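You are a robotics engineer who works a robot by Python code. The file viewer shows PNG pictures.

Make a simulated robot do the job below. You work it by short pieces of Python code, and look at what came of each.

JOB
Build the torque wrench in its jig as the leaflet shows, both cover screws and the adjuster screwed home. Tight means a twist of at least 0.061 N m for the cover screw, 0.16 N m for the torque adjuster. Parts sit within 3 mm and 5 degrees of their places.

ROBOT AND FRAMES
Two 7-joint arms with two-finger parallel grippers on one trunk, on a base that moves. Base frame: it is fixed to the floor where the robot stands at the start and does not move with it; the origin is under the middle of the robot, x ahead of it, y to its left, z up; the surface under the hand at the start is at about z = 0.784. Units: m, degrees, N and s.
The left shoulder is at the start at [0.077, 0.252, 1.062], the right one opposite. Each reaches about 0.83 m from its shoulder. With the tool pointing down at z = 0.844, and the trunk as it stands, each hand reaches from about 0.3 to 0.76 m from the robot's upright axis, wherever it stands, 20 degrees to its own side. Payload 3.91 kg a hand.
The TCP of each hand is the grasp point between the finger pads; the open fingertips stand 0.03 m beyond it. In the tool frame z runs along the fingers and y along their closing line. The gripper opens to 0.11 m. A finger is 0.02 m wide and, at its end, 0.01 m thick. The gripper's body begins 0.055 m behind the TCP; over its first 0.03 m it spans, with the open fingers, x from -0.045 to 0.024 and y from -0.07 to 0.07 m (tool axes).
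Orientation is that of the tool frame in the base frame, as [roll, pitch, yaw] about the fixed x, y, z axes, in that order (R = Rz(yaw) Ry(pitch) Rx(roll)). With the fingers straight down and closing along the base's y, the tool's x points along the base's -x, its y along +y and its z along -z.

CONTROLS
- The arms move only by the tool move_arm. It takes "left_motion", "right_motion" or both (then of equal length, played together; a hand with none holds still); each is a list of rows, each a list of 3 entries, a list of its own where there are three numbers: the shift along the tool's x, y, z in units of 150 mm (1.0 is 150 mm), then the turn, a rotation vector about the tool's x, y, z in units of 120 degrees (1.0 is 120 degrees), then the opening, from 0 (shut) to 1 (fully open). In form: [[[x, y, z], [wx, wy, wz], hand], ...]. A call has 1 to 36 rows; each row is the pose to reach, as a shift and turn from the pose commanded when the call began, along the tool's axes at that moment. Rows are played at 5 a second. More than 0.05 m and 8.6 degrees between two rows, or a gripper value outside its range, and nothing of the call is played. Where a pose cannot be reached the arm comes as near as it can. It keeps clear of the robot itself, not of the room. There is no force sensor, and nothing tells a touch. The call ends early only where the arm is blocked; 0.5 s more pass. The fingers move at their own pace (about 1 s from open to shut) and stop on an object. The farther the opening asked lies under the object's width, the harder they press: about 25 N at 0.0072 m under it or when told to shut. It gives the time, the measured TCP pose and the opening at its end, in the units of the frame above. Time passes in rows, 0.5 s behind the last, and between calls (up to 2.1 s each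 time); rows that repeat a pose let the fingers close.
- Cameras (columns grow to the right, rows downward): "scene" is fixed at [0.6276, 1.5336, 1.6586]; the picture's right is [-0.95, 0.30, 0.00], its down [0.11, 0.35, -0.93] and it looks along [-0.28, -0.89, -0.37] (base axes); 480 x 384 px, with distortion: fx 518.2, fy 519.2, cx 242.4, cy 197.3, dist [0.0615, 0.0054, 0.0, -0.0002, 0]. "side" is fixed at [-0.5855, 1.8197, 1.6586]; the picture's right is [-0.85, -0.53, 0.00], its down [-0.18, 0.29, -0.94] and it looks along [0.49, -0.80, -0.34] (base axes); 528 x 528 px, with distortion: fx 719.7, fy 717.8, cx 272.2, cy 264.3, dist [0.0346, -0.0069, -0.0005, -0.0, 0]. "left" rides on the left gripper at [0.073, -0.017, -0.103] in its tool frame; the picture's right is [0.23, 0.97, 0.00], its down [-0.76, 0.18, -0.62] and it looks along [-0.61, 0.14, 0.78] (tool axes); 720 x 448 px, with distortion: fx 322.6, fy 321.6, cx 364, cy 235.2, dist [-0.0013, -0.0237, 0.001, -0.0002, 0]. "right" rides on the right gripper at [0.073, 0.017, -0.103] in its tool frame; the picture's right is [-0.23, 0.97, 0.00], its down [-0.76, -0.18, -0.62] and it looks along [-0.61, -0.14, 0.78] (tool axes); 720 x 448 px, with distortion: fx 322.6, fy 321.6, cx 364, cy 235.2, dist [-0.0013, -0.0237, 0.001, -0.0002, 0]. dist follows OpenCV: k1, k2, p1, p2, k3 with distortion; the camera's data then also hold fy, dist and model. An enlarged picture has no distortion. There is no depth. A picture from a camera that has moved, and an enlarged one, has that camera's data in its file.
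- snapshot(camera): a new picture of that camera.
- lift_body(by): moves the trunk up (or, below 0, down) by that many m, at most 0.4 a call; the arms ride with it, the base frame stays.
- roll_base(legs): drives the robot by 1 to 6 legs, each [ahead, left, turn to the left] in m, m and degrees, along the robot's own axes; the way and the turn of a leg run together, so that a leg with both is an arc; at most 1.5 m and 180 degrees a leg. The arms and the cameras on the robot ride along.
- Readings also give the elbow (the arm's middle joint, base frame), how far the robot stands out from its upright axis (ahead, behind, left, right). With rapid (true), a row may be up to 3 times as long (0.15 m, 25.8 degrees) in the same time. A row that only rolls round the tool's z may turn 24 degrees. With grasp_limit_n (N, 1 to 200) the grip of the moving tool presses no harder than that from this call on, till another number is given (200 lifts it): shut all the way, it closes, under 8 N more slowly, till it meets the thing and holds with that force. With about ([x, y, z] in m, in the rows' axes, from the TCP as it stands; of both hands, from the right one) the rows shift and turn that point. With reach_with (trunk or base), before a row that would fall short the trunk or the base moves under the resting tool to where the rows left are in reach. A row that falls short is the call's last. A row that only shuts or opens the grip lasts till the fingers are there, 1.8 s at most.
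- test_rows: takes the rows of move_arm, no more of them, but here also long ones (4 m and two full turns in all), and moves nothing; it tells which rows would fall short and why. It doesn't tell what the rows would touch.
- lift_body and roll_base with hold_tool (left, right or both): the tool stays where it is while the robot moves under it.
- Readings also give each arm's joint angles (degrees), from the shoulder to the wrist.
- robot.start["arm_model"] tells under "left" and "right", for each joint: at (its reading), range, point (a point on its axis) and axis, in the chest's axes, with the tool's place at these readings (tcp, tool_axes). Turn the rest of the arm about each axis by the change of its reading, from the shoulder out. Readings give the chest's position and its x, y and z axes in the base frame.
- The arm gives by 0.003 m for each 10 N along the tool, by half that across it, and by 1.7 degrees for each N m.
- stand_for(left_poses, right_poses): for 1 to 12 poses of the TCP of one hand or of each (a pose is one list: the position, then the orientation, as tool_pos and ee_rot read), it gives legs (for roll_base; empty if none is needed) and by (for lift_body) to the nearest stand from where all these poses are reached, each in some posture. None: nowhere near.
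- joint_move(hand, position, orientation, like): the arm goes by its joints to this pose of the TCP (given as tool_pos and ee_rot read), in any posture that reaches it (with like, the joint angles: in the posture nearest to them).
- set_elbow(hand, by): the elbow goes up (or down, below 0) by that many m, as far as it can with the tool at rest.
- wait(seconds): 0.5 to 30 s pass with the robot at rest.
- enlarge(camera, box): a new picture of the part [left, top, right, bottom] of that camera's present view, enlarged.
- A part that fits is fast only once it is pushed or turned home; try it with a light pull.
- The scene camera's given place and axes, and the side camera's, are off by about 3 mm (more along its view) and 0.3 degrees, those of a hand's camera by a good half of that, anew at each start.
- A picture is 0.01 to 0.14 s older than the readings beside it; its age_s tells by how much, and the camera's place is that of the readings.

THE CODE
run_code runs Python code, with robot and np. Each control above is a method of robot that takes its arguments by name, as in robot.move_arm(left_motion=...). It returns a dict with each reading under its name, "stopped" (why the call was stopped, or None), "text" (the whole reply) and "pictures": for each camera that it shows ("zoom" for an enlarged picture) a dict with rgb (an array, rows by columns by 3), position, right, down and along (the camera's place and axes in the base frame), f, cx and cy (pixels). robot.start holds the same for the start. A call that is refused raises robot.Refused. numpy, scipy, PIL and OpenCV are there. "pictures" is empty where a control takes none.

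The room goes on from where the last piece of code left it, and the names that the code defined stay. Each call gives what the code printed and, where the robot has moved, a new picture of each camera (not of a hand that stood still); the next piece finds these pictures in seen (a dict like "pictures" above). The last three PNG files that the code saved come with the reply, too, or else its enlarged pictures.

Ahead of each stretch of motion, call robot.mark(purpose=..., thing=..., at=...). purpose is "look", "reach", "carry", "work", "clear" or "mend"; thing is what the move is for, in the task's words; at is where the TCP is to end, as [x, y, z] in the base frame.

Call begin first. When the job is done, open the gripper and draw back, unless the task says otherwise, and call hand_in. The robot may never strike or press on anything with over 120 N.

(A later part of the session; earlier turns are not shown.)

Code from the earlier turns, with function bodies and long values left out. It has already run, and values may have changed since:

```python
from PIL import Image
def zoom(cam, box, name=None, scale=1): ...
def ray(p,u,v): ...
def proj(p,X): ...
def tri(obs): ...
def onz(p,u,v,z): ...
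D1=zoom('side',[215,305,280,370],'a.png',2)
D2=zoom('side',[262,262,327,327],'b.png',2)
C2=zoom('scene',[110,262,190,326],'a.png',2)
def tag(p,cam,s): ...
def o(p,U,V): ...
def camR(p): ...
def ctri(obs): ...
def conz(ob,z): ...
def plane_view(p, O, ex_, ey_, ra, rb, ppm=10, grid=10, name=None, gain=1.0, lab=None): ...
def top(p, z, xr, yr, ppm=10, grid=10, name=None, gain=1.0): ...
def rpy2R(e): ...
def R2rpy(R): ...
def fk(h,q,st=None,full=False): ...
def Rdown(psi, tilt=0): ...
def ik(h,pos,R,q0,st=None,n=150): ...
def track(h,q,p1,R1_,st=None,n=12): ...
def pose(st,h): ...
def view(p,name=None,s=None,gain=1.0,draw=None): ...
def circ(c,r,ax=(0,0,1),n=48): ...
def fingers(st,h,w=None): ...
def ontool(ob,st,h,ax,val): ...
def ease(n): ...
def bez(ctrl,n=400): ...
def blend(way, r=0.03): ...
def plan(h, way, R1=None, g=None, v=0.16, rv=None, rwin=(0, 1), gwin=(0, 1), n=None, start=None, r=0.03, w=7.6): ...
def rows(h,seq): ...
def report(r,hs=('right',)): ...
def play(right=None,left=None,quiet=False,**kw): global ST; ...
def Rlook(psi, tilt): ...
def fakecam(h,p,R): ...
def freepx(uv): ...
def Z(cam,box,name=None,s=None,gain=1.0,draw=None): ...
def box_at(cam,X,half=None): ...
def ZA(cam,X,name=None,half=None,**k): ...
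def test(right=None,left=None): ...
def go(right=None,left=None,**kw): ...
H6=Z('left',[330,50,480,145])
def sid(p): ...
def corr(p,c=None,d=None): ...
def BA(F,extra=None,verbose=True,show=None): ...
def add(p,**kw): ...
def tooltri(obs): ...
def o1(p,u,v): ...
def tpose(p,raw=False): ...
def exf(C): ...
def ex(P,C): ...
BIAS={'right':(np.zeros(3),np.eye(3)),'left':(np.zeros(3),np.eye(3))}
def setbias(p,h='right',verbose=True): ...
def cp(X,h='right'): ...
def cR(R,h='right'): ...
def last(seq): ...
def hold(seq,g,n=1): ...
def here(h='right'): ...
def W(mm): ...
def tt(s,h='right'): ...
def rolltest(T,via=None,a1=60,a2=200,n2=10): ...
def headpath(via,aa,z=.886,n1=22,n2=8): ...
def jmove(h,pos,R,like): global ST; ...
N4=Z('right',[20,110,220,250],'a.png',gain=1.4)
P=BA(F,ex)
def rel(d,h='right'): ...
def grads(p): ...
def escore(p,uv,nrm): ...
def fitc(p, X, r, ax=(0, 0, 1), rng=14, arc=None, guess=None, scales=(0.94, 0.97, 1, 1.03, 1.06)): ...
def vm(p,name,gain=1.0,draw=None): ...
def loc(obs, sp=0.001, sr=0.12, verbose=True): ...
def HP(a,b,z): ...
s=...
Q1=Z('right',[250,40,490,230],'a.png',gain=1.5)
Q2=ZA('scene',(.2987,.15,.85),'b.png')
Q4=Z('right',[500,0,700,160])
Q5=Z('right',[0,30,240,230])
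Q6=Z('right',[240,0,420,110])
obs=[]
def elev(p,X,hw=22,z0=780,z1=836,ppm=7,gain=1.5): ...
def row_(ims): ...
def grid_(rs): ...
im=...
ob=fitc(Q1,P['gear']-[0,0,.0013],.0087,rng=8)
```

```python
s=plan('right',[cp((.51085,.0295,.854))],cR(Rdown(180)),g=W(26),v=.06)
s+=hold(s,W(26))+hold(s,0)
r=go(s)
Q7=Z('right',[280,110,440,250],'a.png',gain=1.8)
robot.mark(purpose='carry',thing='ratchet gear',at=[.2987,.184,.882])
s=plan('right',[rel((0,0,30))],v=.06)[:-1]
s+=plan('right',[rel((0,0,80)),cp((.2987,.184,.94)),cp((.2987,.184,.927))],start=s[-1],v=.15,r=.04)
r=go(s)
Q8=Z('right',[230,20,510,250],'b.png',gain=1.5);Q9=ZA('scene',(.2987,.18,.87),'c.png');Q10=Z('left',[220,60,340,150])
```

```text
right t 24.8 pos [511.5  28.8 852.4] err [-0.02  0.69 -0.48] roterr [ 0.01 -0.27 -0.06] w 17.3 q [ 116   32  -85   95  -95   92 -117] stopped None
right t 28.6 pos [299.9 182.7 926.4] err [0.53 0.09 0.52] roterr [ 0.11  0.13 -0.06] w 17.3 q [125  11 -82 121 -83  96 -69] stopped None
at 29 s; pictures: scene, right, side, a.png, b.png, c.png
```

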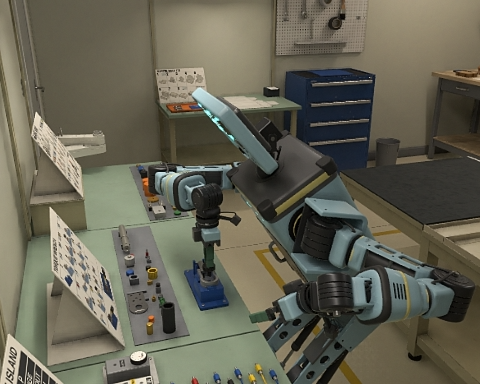

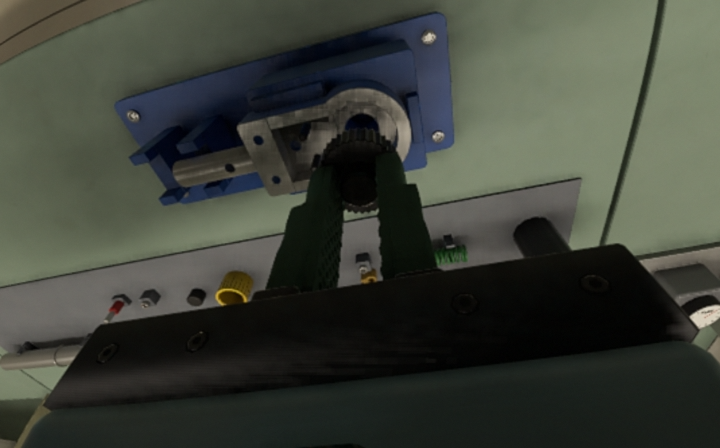

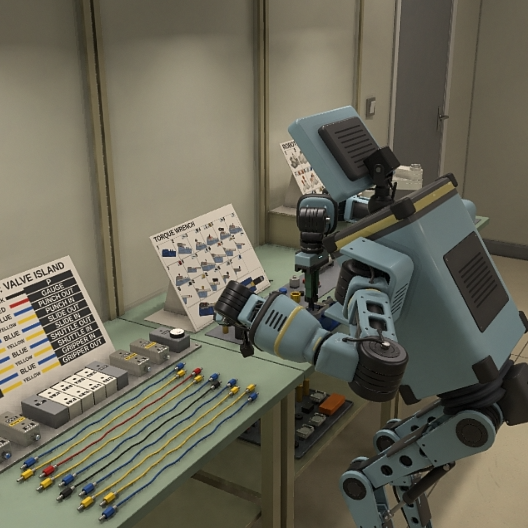

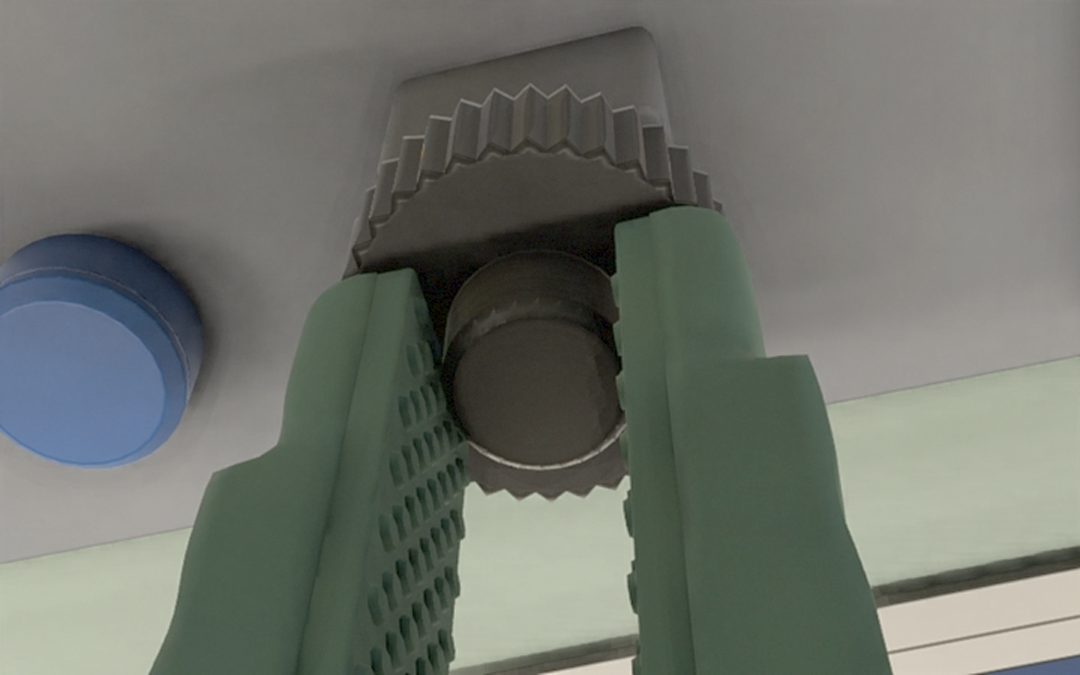

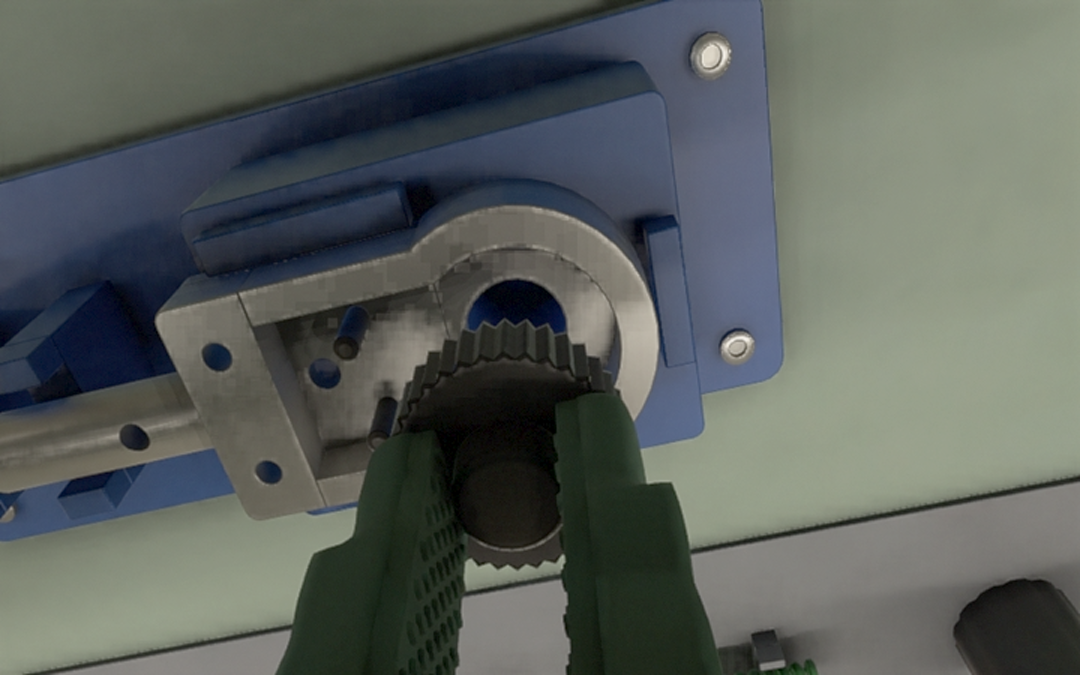

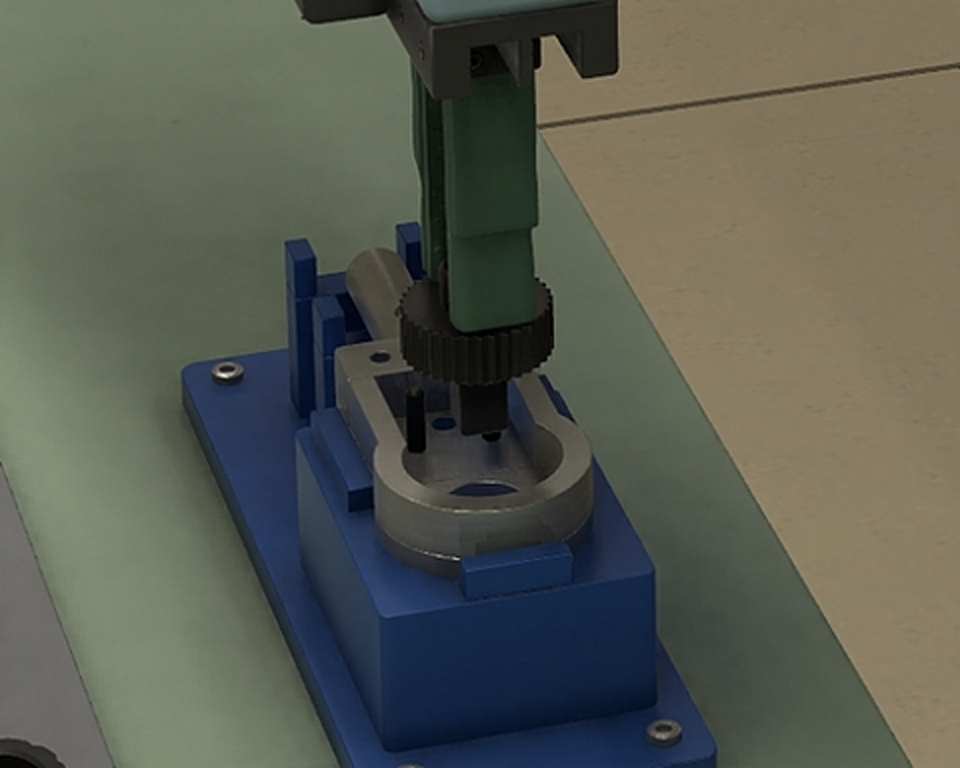

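```python
Q11=Z('right',[100,80,280,210])
SC=np.arange(.85,1.16,.05)
obs=[(P['j_b1'],fitc(Q8,P['j_b1'],.0023,scales=SC,guess=(712,55),rng=3)),(P['j_b2'],fitc(Q8,P['j_b2'],.0023,scales=SC,guess=(737,348),rng=3)),(P['j_b4'],fitc(Q11,P['j_b4'],.0023,scales=SC))]
print(Q8['lastfit'],Q11['lastfit'])
obs+=[(P['rn_a'],o(Q8,413,222)),(P['r_end_a'],o(Q8,648,232))]
loc(obs);setbias(Q8)
HO={}
for nm,X,rr in(('s1',HP(57.3,13,20),.0028),('s2',HP(57.3,-13,20),.0028),('sel',HP(42,0,5),.0032),('tang',HP(82.2,0,18.3),.003)):
    ob=[fitc(p,X,rr,rng=8) for p in(Q8,Q2)];Y,e=ctri(ob);print(nm,Y*1000,e,conz(ob[0],X[2])*1000,Q8['lastfit'],Q2['lastfit']);HO[nm]=ob
for rr in (.0275,.0205):
    ob=[fitc(p,HP(0,0,20),rr,rng=6,arc=((-.5,.8,0),0),scales=(1,)) for p in(Q8,Q2)];Y,e=ctri(ob);print(Y*1000,e,conz(ob[0],.8506)*1000)
t,R=tpose(Q8)
gz=t+R@[0,0,.033]
top(Q8,gz[2],(270,330),(155,215),12,5,'b.png',2.2);print(gz)
vm(Q8,'a.png',1.5);view(Q9,'c.png',gain=1.5,draw=[circ(gz,.01935),circ(gz-[0,0,.0135],.01935),circ(HP(0,0,20),.0205)]);
```

```text
(6.67, np.float64(2.65), array([-3.5,  0.2])) (8.64, np.float64(2.3), array([5.9, 4.2]))
loc [-1.22 -0.46  1.63] [0.228 0.002 0.023] res px [ 0.5 -0.6  2.6  1.1  0.2 -0.3 -1.1  0.9 -1.1 -0.6]
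true [298.58 181.92 928.24] bias [-0.78 -0.69  2.36] [0.3  0.15 0.04]
s1 [311.7444 125.4081 850.1406] [0.34, 0.34] [311.8593 125.3664 850.6   ] (7.05, 2.72, array([-2. ,  1.5])) (10.99, 2.63, array([-0.2,  0.5]))
s2 [285.6402 125.2792 850.0409] [0.25, 0.25] [285.6947 125.3573 850.6   ] (7.32, 2.88, array([-2.4,  1.2])) (10.25, 2.63, array([-0.2,  0.4]))
sel [298.6994 140.5542 836.1543] [0.27, 0.27] [299.1571 140.2282 835.6   ] (5.01, 3.39, array([-3. ,  2.8])) (6.46, 3.1, array([-0.4, -1.5]))
tang [298.6546 100.1923 848.351 ] [0.25, 0.25] [298.6677 100.3099 848.9   ] (7.61, 3.0, array([-2.6,  1.1])) (8.37, 2.91, array([-0.4,  0.2]))
[298.718  183.0395 850.0355] [0.2, 0.2] [298.6958 182.9999 850.6   ]
[298.6499 183.0063 850.4188] [0.15, 0.15] [298.7245 182.9553 850.6   ]
[0.2985 0.1821 0.8952]
at 29 s; pictures: b.png, a.png, c.png
```

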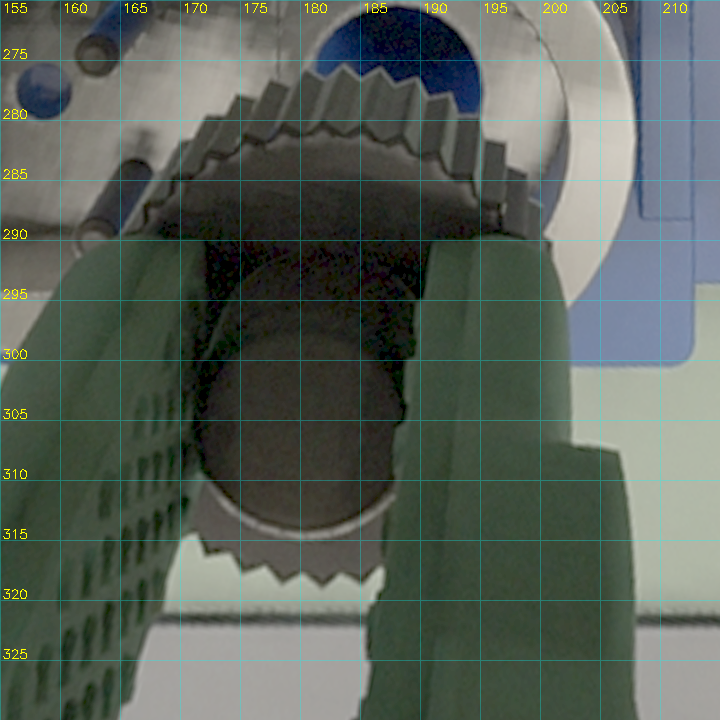

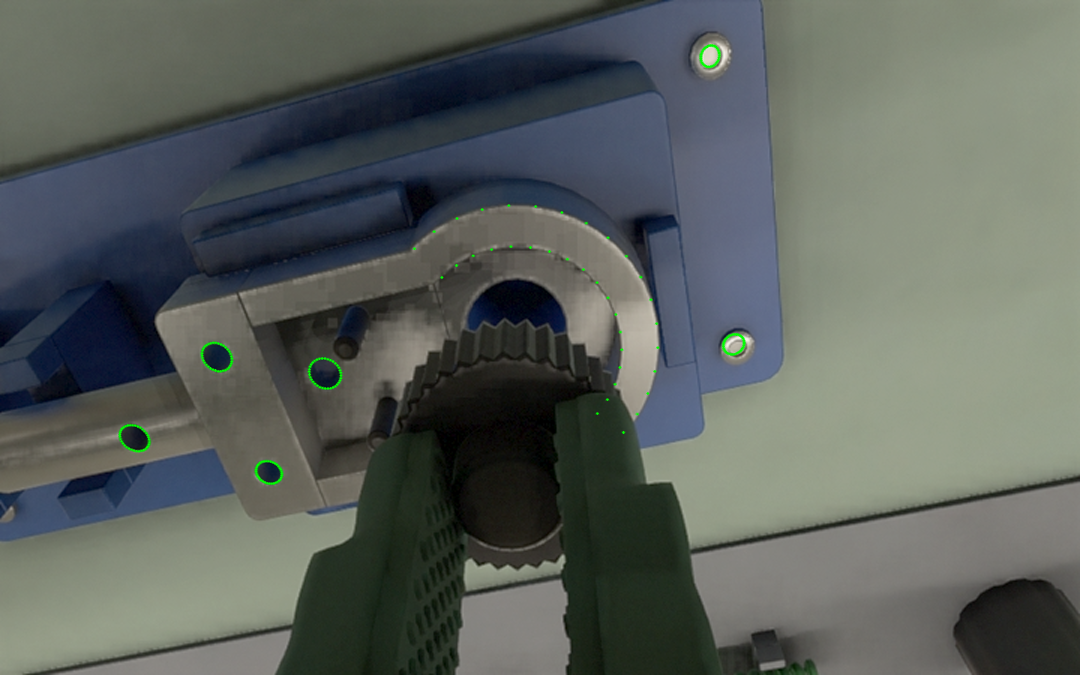

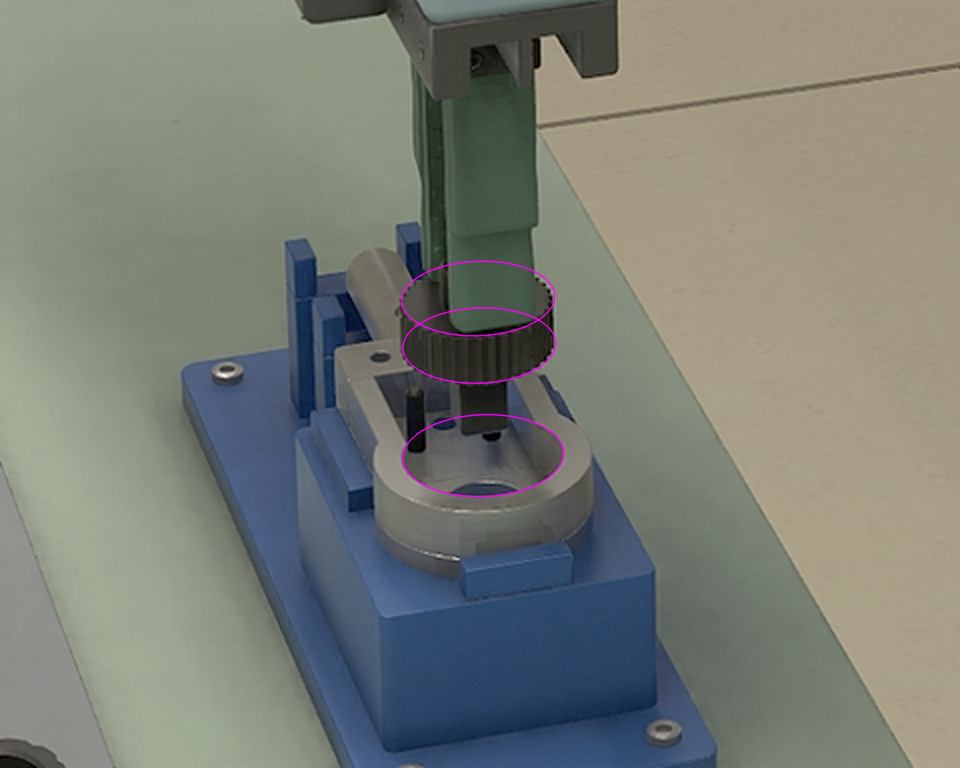

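```python
HC=np.array([.2987,.1830,.8304])
HF={'s1':(HP(57.65,13,20),.0028),'s2':(HP(57.65,-13,20),.0028),'sel':(HP(42.6,0,5.6),.0033),'tang':(HP(82.75,0,18.2),.003)}
def lochead(p,keys=('s1','s2','sel','tang'),extra=(),rng=14,**k):
    obs=[(HF[n][0],fitc(p,HF[n][0],HF[n][1],rng=rng)) for n in keys]+list(extra)
    loc(obs,**k);setbias(p)
r=go(plan('right',[rel((-.5,1.3,-12)),rel((-.5,1.3,-28))],v=.05,r=.005))
Q12=Z('right',[200,40,480,260]);lochead(Q12,sr=.08)
t,R=tpose(Q12);gz=t+R@[0,0,.034]
top(Q12,gz[2],(270,330),(155,215),12,5,'b.png',2.2);print(gz)
vm(Q12,'a.png',1.5);Q13=ZA('scene',(.2987,.18,.86),'c.png',gain=1.5,draw=[circ(gz,.01935),circ(gz-[0,0,.0135],.01935),circ(HP(0,0,20),.0205)]);
```

```text
right t 29.9 pos [299.1 183.9 897.6] err [ 0.23 -0.01 -0.28] roterr [ 0.11  0.13 -0.06] w 17.3 q [122  11 -85 121 -87  94 -69] stopped None
loc [-0.25 -0.74  0.81] [-0.012  0.007  0.008] res px [-0.2  0.2 -0.1  0.3  0.3 -0.9 -0.1  0.4]
true [297.83 183.02 898.97] bias [-1.04 -0.89  1.1 ] [0.   0.28 0.01]
[0.2976 0.183  0.865 ]
at 30 s; pictures: scene, right, side, b.png, a.png, c.png
```

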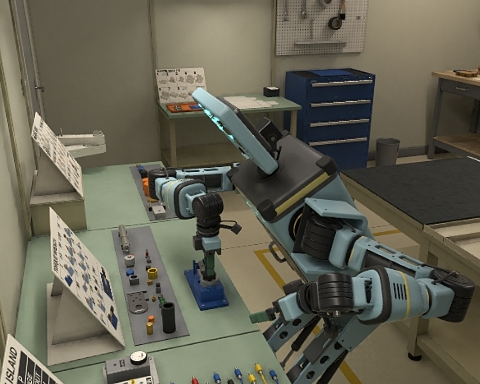

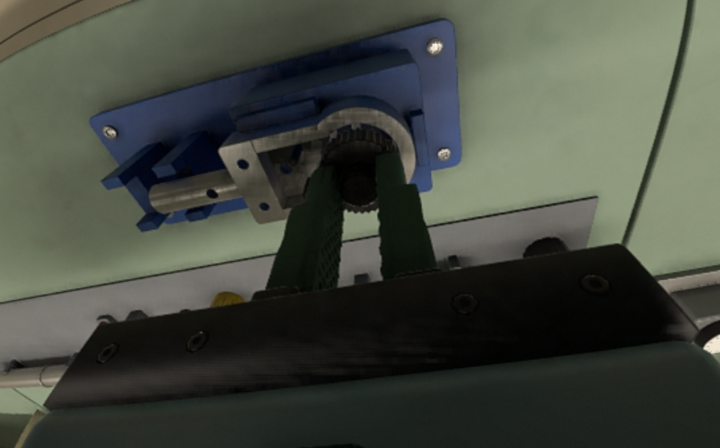

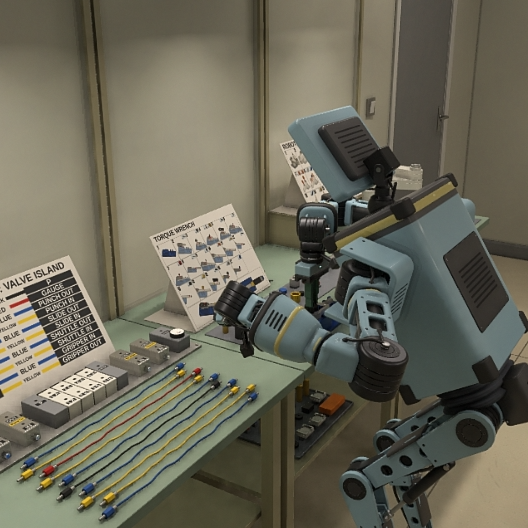

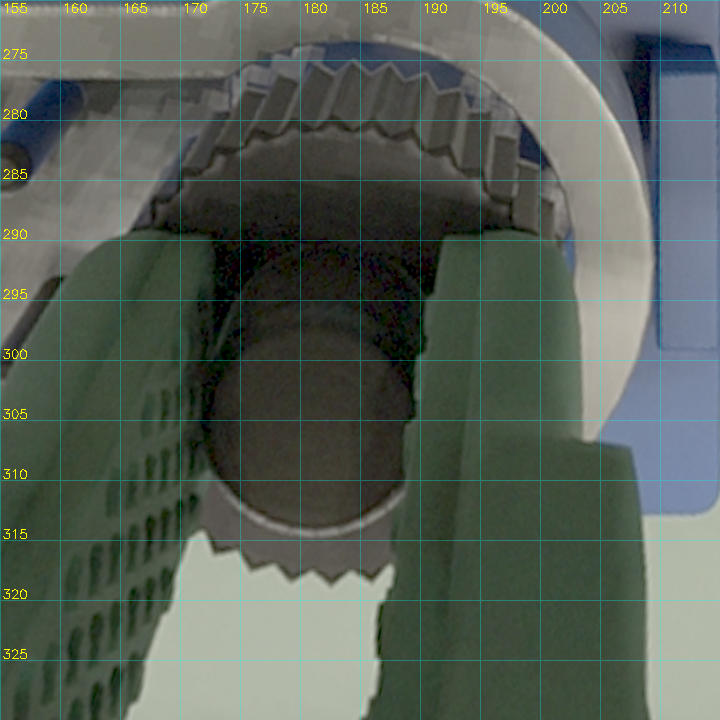

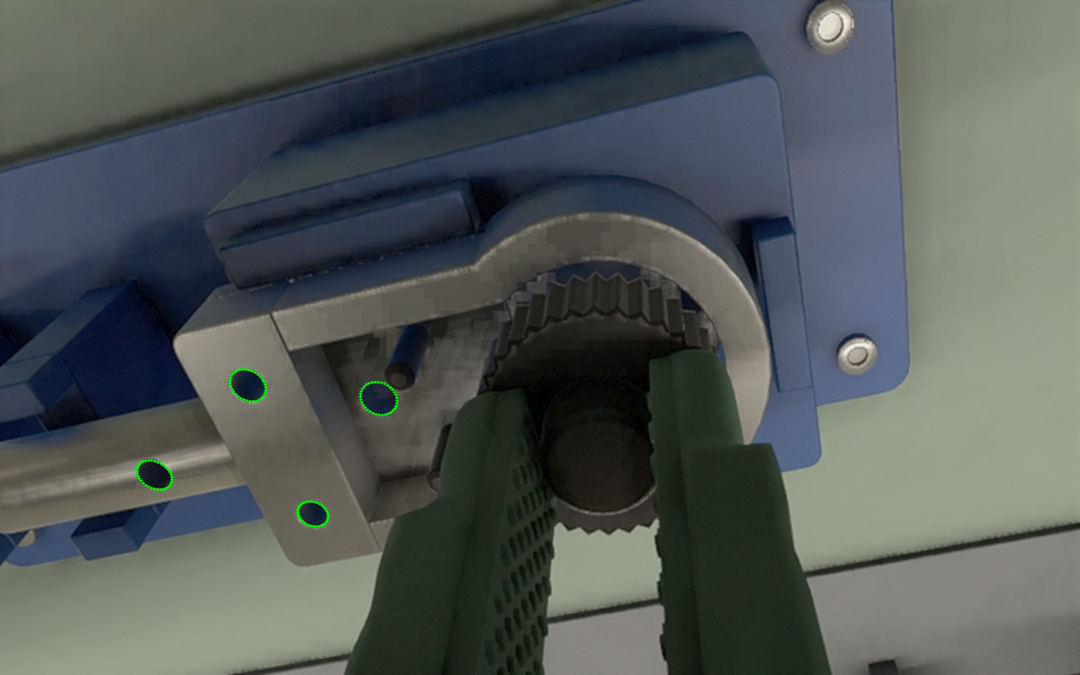

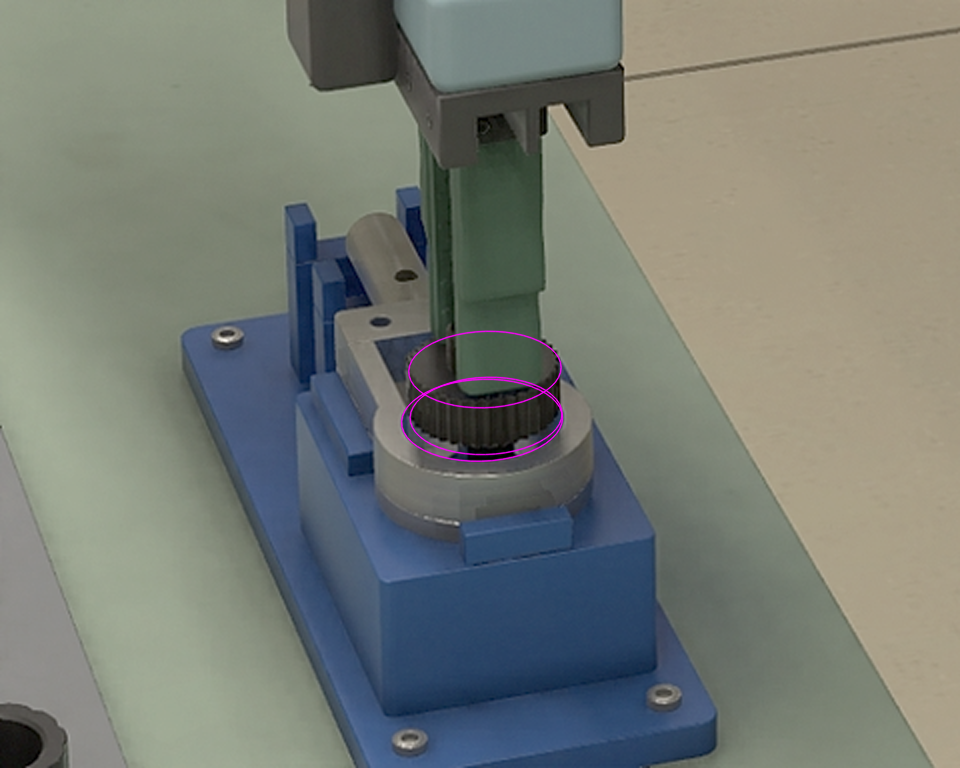

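```python
r=go(plan('right',[rel((.3,.1,-19))],v=.025))
Q14=Z('right',[160,40,480,280]);lochead(Q14,keys=('s1','s2','tang'),sr=.08,rng=14)
t,R=tpose(Q14);gz=t+R@[0,0,.033];print(gz)
vm(Q14,'a.png',1.5);Q15=ZA('scene',(.2987,.18,.86),'b.png',gain=1.5);Q16=Z('left',[220,50,340,140],'c.png')
```

```text
right t 31.3 pos [298.7 183.7 881.1] err [-0.47 -0.31  2.22] roterr [-0.19 -0.07  0.04] w 17.3 q [122  11 -87 122 -89  93 -69] stopped None
loc [-1.05 -1.99  0.56] [-0.011  0.003 -0.003] res px [-0.  -0.  -0.2 -0.2 -0.1  0.2]
true [298.22 182.7  881.49] bias [-0.95 -1.31  2.61] [-0.06  0.01  0.04]
[0.2982 0.1827 0.8485]
at 31 s; pictures: scene, right, side, a.png, b.png, c.png
```

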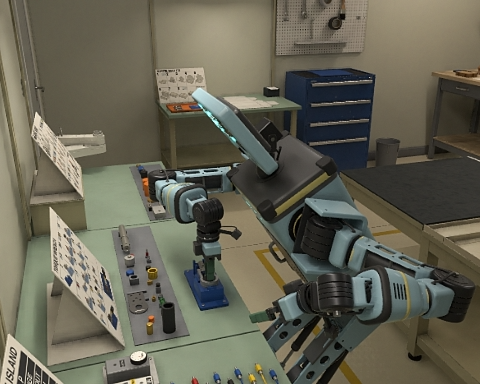

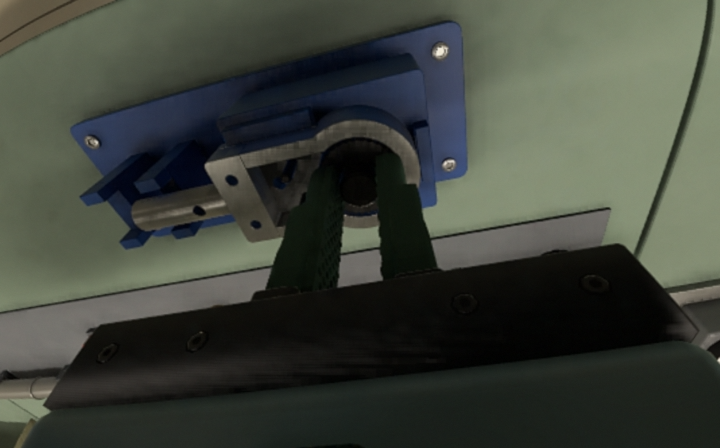

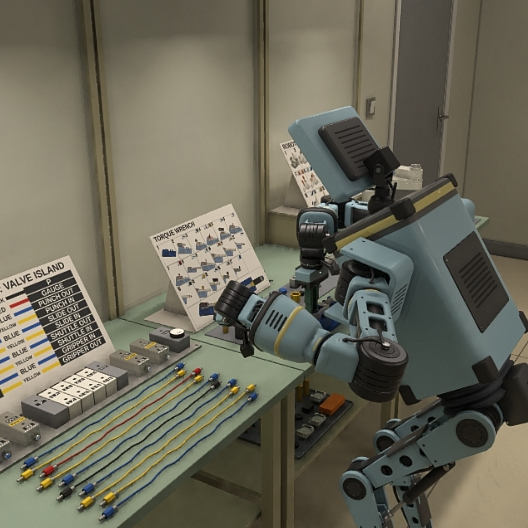

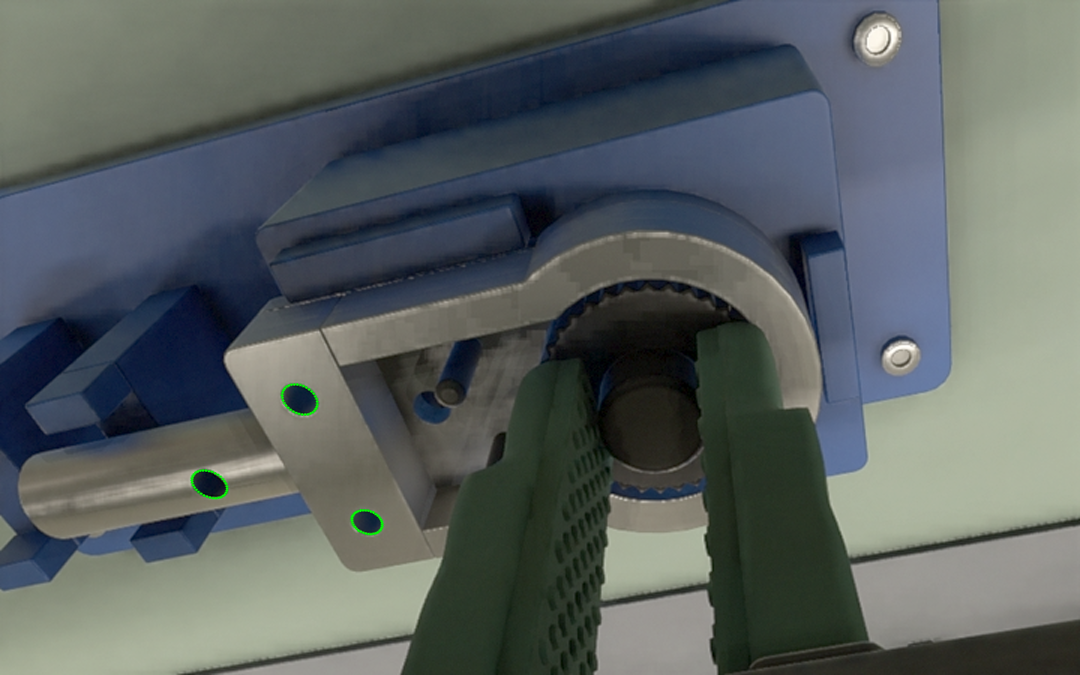

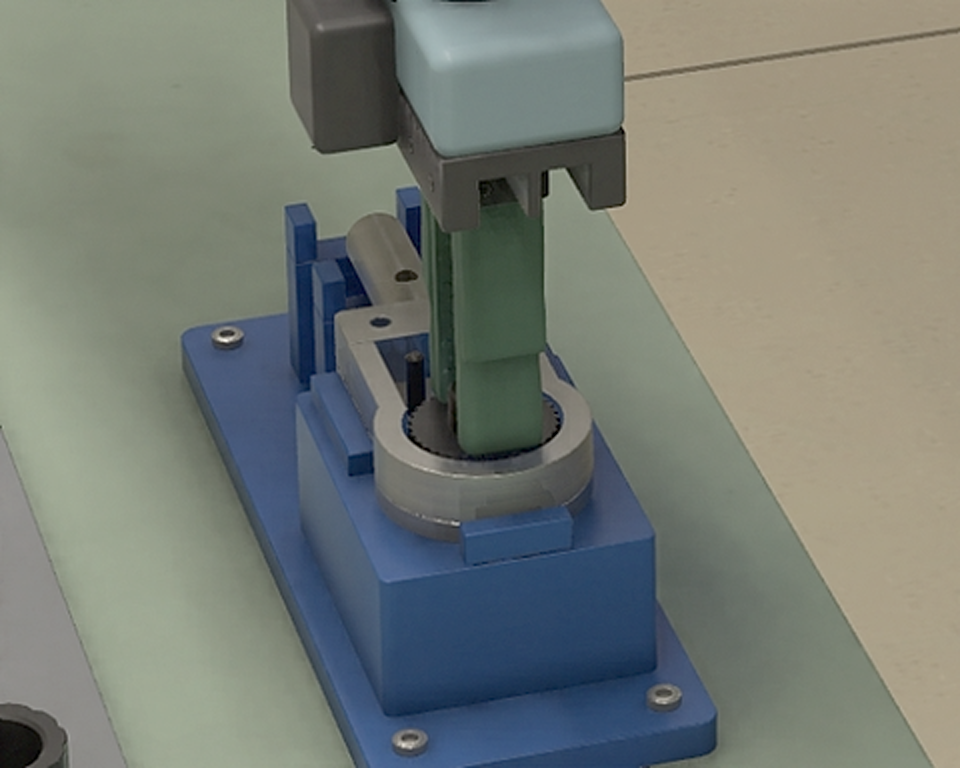

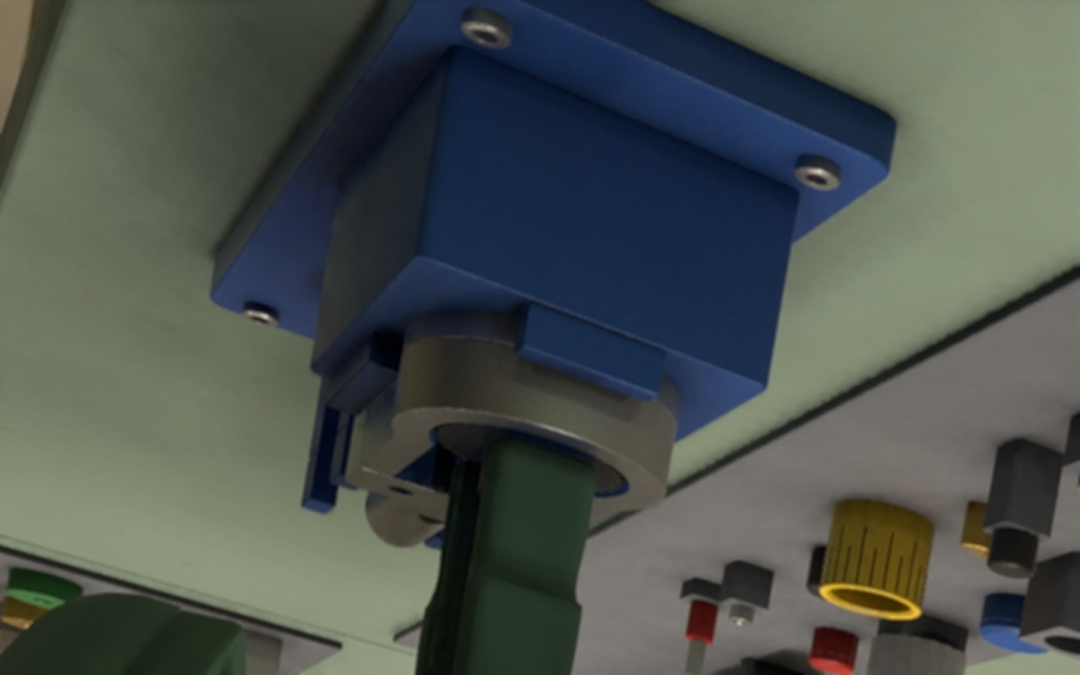

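```python
top(Q6,.7973,(450,478),(40,68),25,5,'a.png');top(N4,.7973,(452,480),(138,166),25,5,'b.png')
c1=conz(o(Q6,881,239),.7973);t1=conz(o(Q6,857,86),.7973);d=t1-c1;az1=np.degrees(np.arctan2(d[1],d[0]))%360;print(c1,az1,np.linalg.norm(d))
c2=conz(o(N4,671,370),.7973);t2=conz(o(N4,631,312),.7973);d=t2-c2;az2=np.degrees(np.arctan2(d[1],d[0]))%360;print(c2,az2,np.linalg.norm(d))
robot.mark(purpose='clear',thing='ratchet gear',at=[.2987,.183,.92])
s=hold(here(),W(25));s+=plan('right',[rel((0,0,8))],start=s[-1],n=1)
r=go(s)
BIAS['right']=(np.array([-.0007,.0005,.001]),np.eye(3))
robot.mark(purpose='reach',thing='pawl',at=[.4662,.0538,.822])
s=plan('right',[rel((0,0,30)),cp((.45,.065,.905)),cp((.4662,.0538,.87)),cp((.4662,.0538,.845))],Rdown(az1),g=W(21),r=.04,v=.17)
r=go(s)
Q17=Z('right',[280,90,440,210],'c.png');Q18=ZA('scene',(.2987,.18,.86))
```

```text
[0.4661 0.0539 0.7973] 179.80706134485544 0.010689809703775165
[0.4664 0.1529 0.7973] 266.6818616245375 0.01041267302403675
right t 32.4 pos [298.7 182.5 887.4] err [-0.47 -1.51  0.52] roterr [-0.19 -0.07  0.04] w 25.4 q [122  11 -86 122 -88  93 -69] stopped None
right t 34.9 pos [464.7  52.2 843.9] err [-2.2 -1.1 -0.1] roterr [ 0.1   0.2  -0.11] w 21.4 q [ 117   32  -87  104  -94   91 -107] stopped None
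at 35 s; pictures: scene, right, side, a.png, b.png, c.png
```

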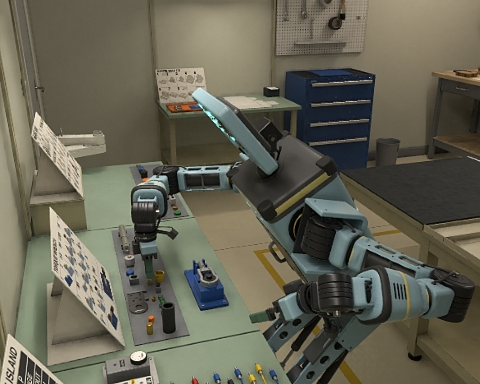

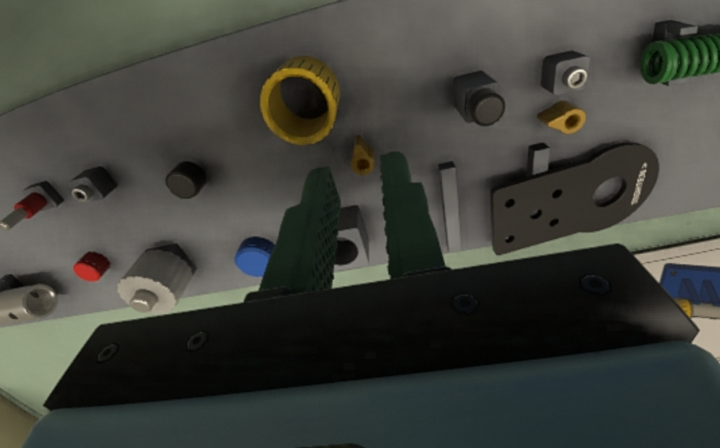

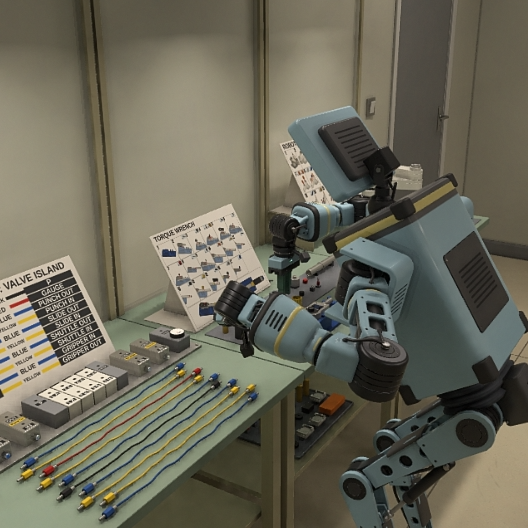

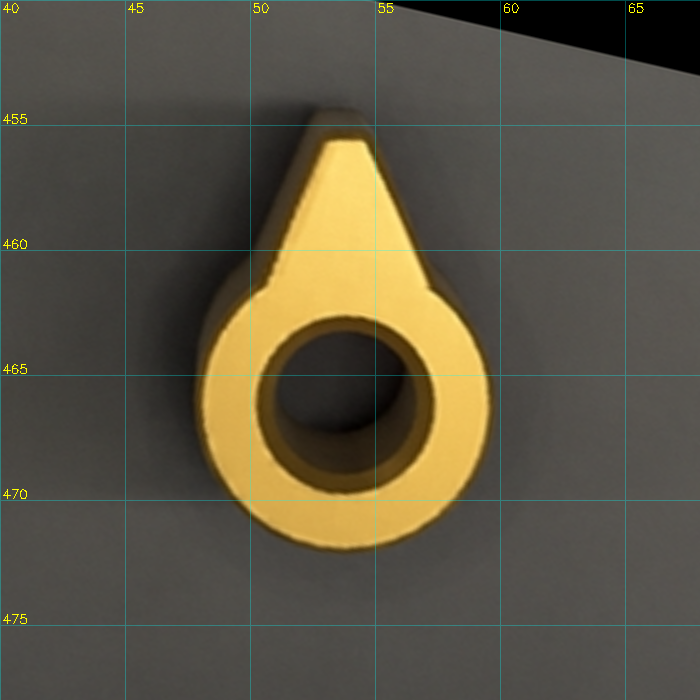

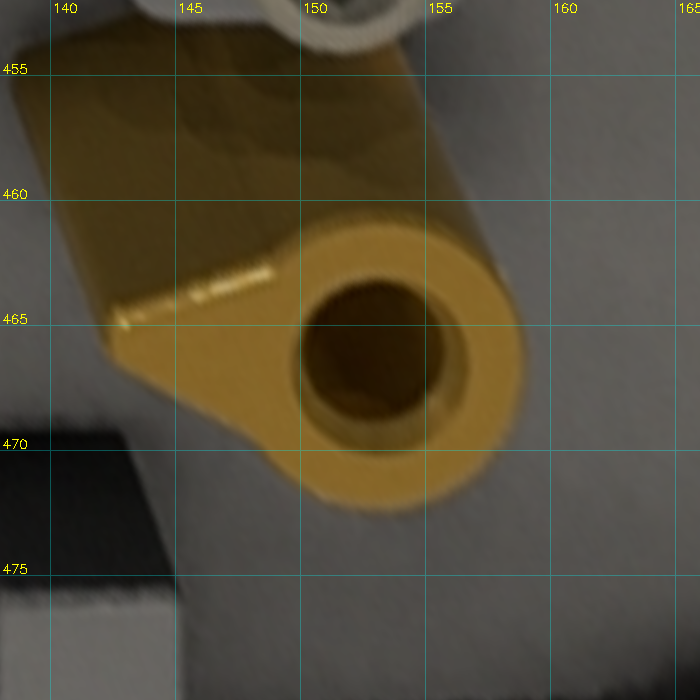

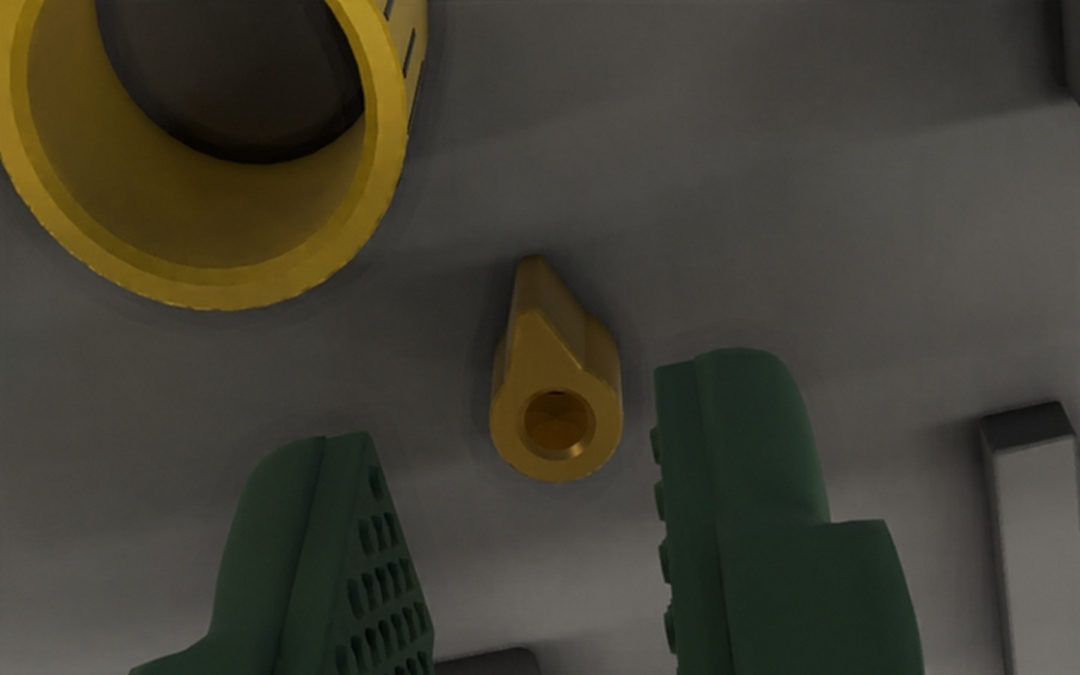

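```python
MF={'cov_sel':.0034,'cov_p1':.0027,'cov_p2':.0027,'cov_s1':.0028,'cov_s2':.0028,'screw1':.0036,'screw2':.0036,'pawl1':.00355,'pawl2':.00355,'ring':.0152,'knob':.008,'tubehole':.0034}
P['pawl1']=np.array([.4662,.0538,.7973]);P['pawl2']=np.array([.4665,.1532,.7973])
def locmat(items,rng=16,**k):
    obs=[]
    for p,keys in items:
        for n in keys: obs.append((P[n],fitc(p,P[n],MF[n],rng=rng)))
    loc(obs,**k);setbias(items[0][0])
Q19=Z('right',[470,40,680,260]);Q20=Z('right',[0,150,200,290])
locmat([(Q17,['pawl1']),(Q19,['cov_sel','cov_p1','cov_p2','cov_s1','cov_s2','screw2']),(Q20,['screw1'])],rng=20)
X=conz(fitc(Q17,P['pawl1'],.00355,rng=6),.7973);print(X,Q17['lastfit'])
vm(Q17,'a.png',1.5);vm(Q19,'b.png',1.5);view(Q18,'c.png',gain=1.4);
```

```text
loc [-0.88 -0.46  1.29] [ 0.061 -0.018  0.052] res px [-0.7 -1.2  0.6 -0.3 -0.2  0.4 -0.1  0.4  0.4  0.   0.4  0.1  0.   0.6  0.1  0.4]
true [464.26  52.81 846.3 ] bias [-2.64 -0.49  2.3 ] [0.09 0.37 0.03]
[0.4664 0.0537 0.7973] (3.03, 3.44, array([-0.1,  1.5]))
at 35 s; pictures: a.png, b.png, c.png
```

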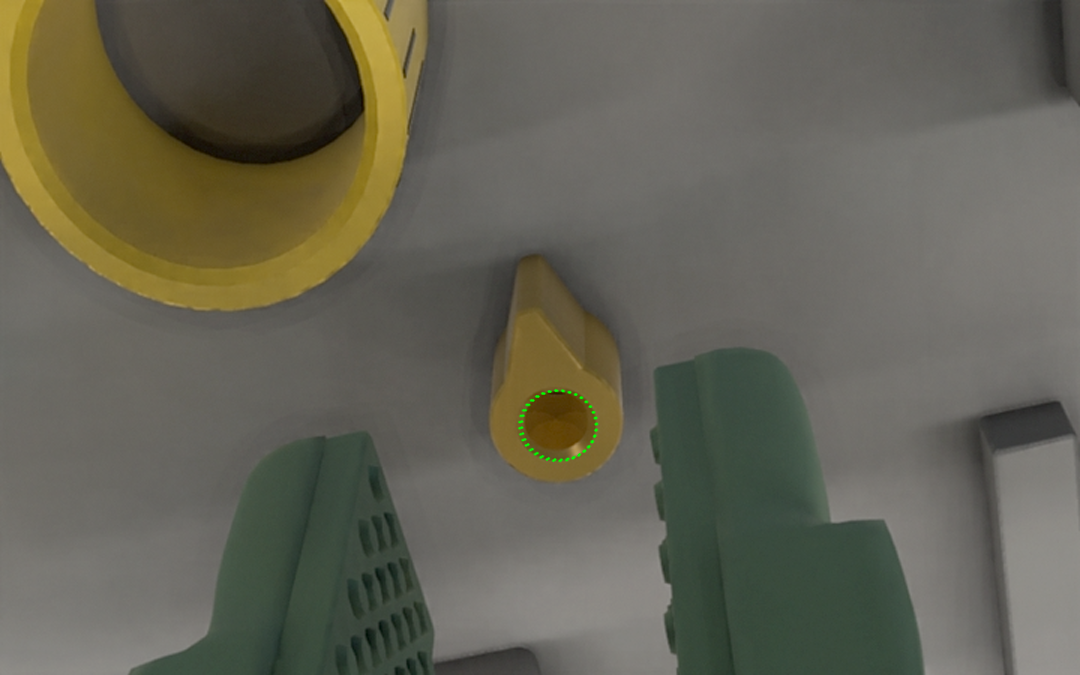

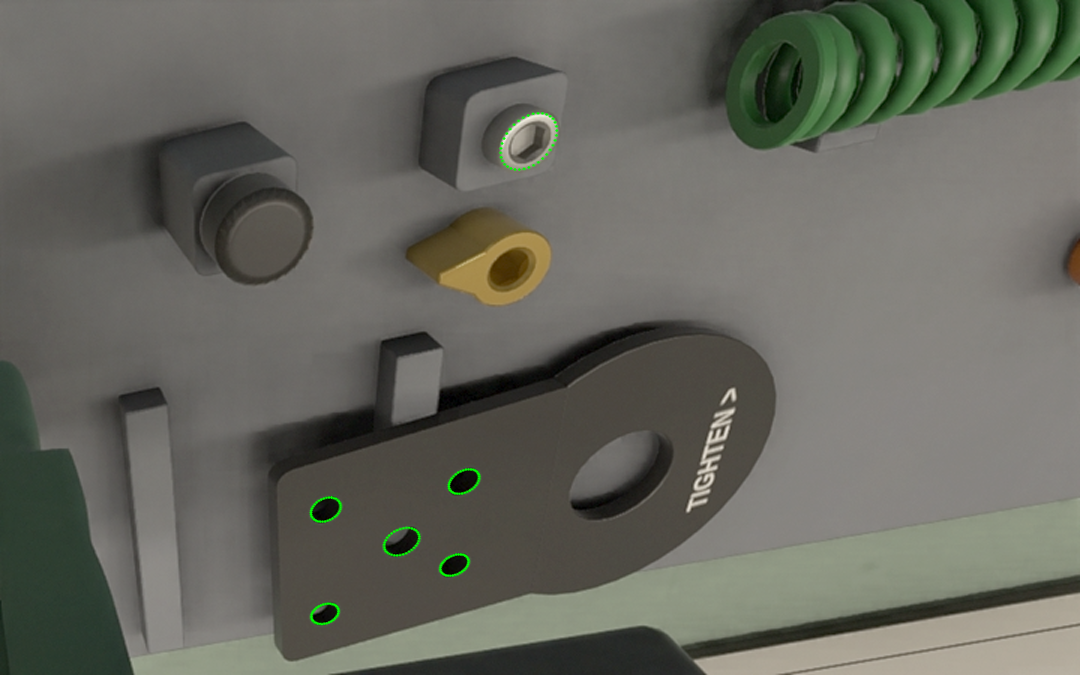

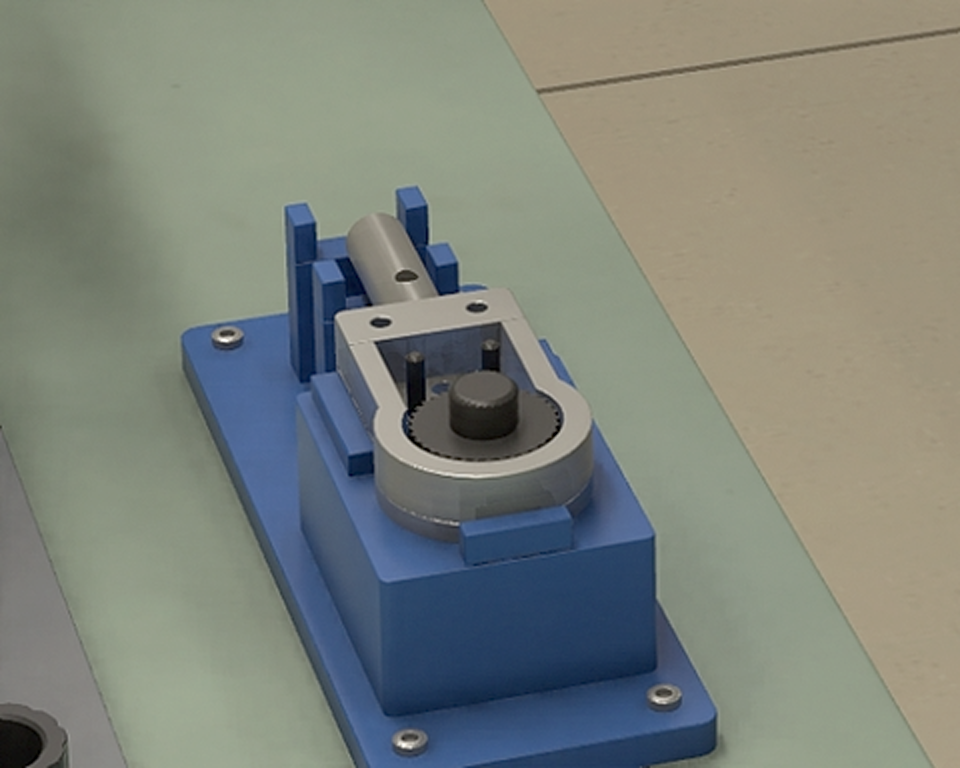

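```python
s=plan('right',[cp((.4663,.0538,.8223))],cR(Rdown(179.8)),g=W(17),v=.05)
s+=hold(s,W(17))+hold(s,0)
r=go(s)
Q21=Z('right',[305,140,425,215]);Q22=Z('right',[480,40,700,280]);Q23=Z('right',[220,40,400,180])
locmat([(Q22,['cov_sel','cov_p1','cov_p2','cov_s1','cov_s2','screw2']),(Q23,['ring'])],rng=20)
def inhand(ob,z):
    X=conz(ob,z);t,R=tpose(ob[0]);return (X-t)@R
ob=fitc(Q21,P['pawl1'],.00355,rng=14);IH=inhand(ob,.7973);print(conz(ob,.7973),IH*1000,Q21['lastfit'])
vm(Q21,'a.png',1.8);top(Q21,.7973,(450,478),(40,68),25,5,'b.png',1.8);vm(Q22,'c.png',1.5)
```

```text
right t 36.7 pos [469.8  54.6 820.1] err [0.86 0.31 0.1 ] roterr [-0.01 -0.03  0.03] w 10.8 q [ 114   31  -88  103  -98   89 -108] stopped None
loc [0.31 0.23 2.38] [-0.24   0.207  0.51 ] res px [-0.2 -1.2 -0.7 -0.4 -1.1 -0.3  0.5 -1.6 11.6  0.5  0.6  0.7 -0.4  0.8]
true [468.26  54.07 822.73] bias [-0.68 -0.22  2.72] [-0.26  0.34  0.47]
[0.4671 0.0535 0.7973] [ 1.1846 -0.3904 25.4279] (2.22, 3.66, array([-0.9, 11.2]))
at 37 s; pictures: scene, right, side, a.png, b.png, c.png
```

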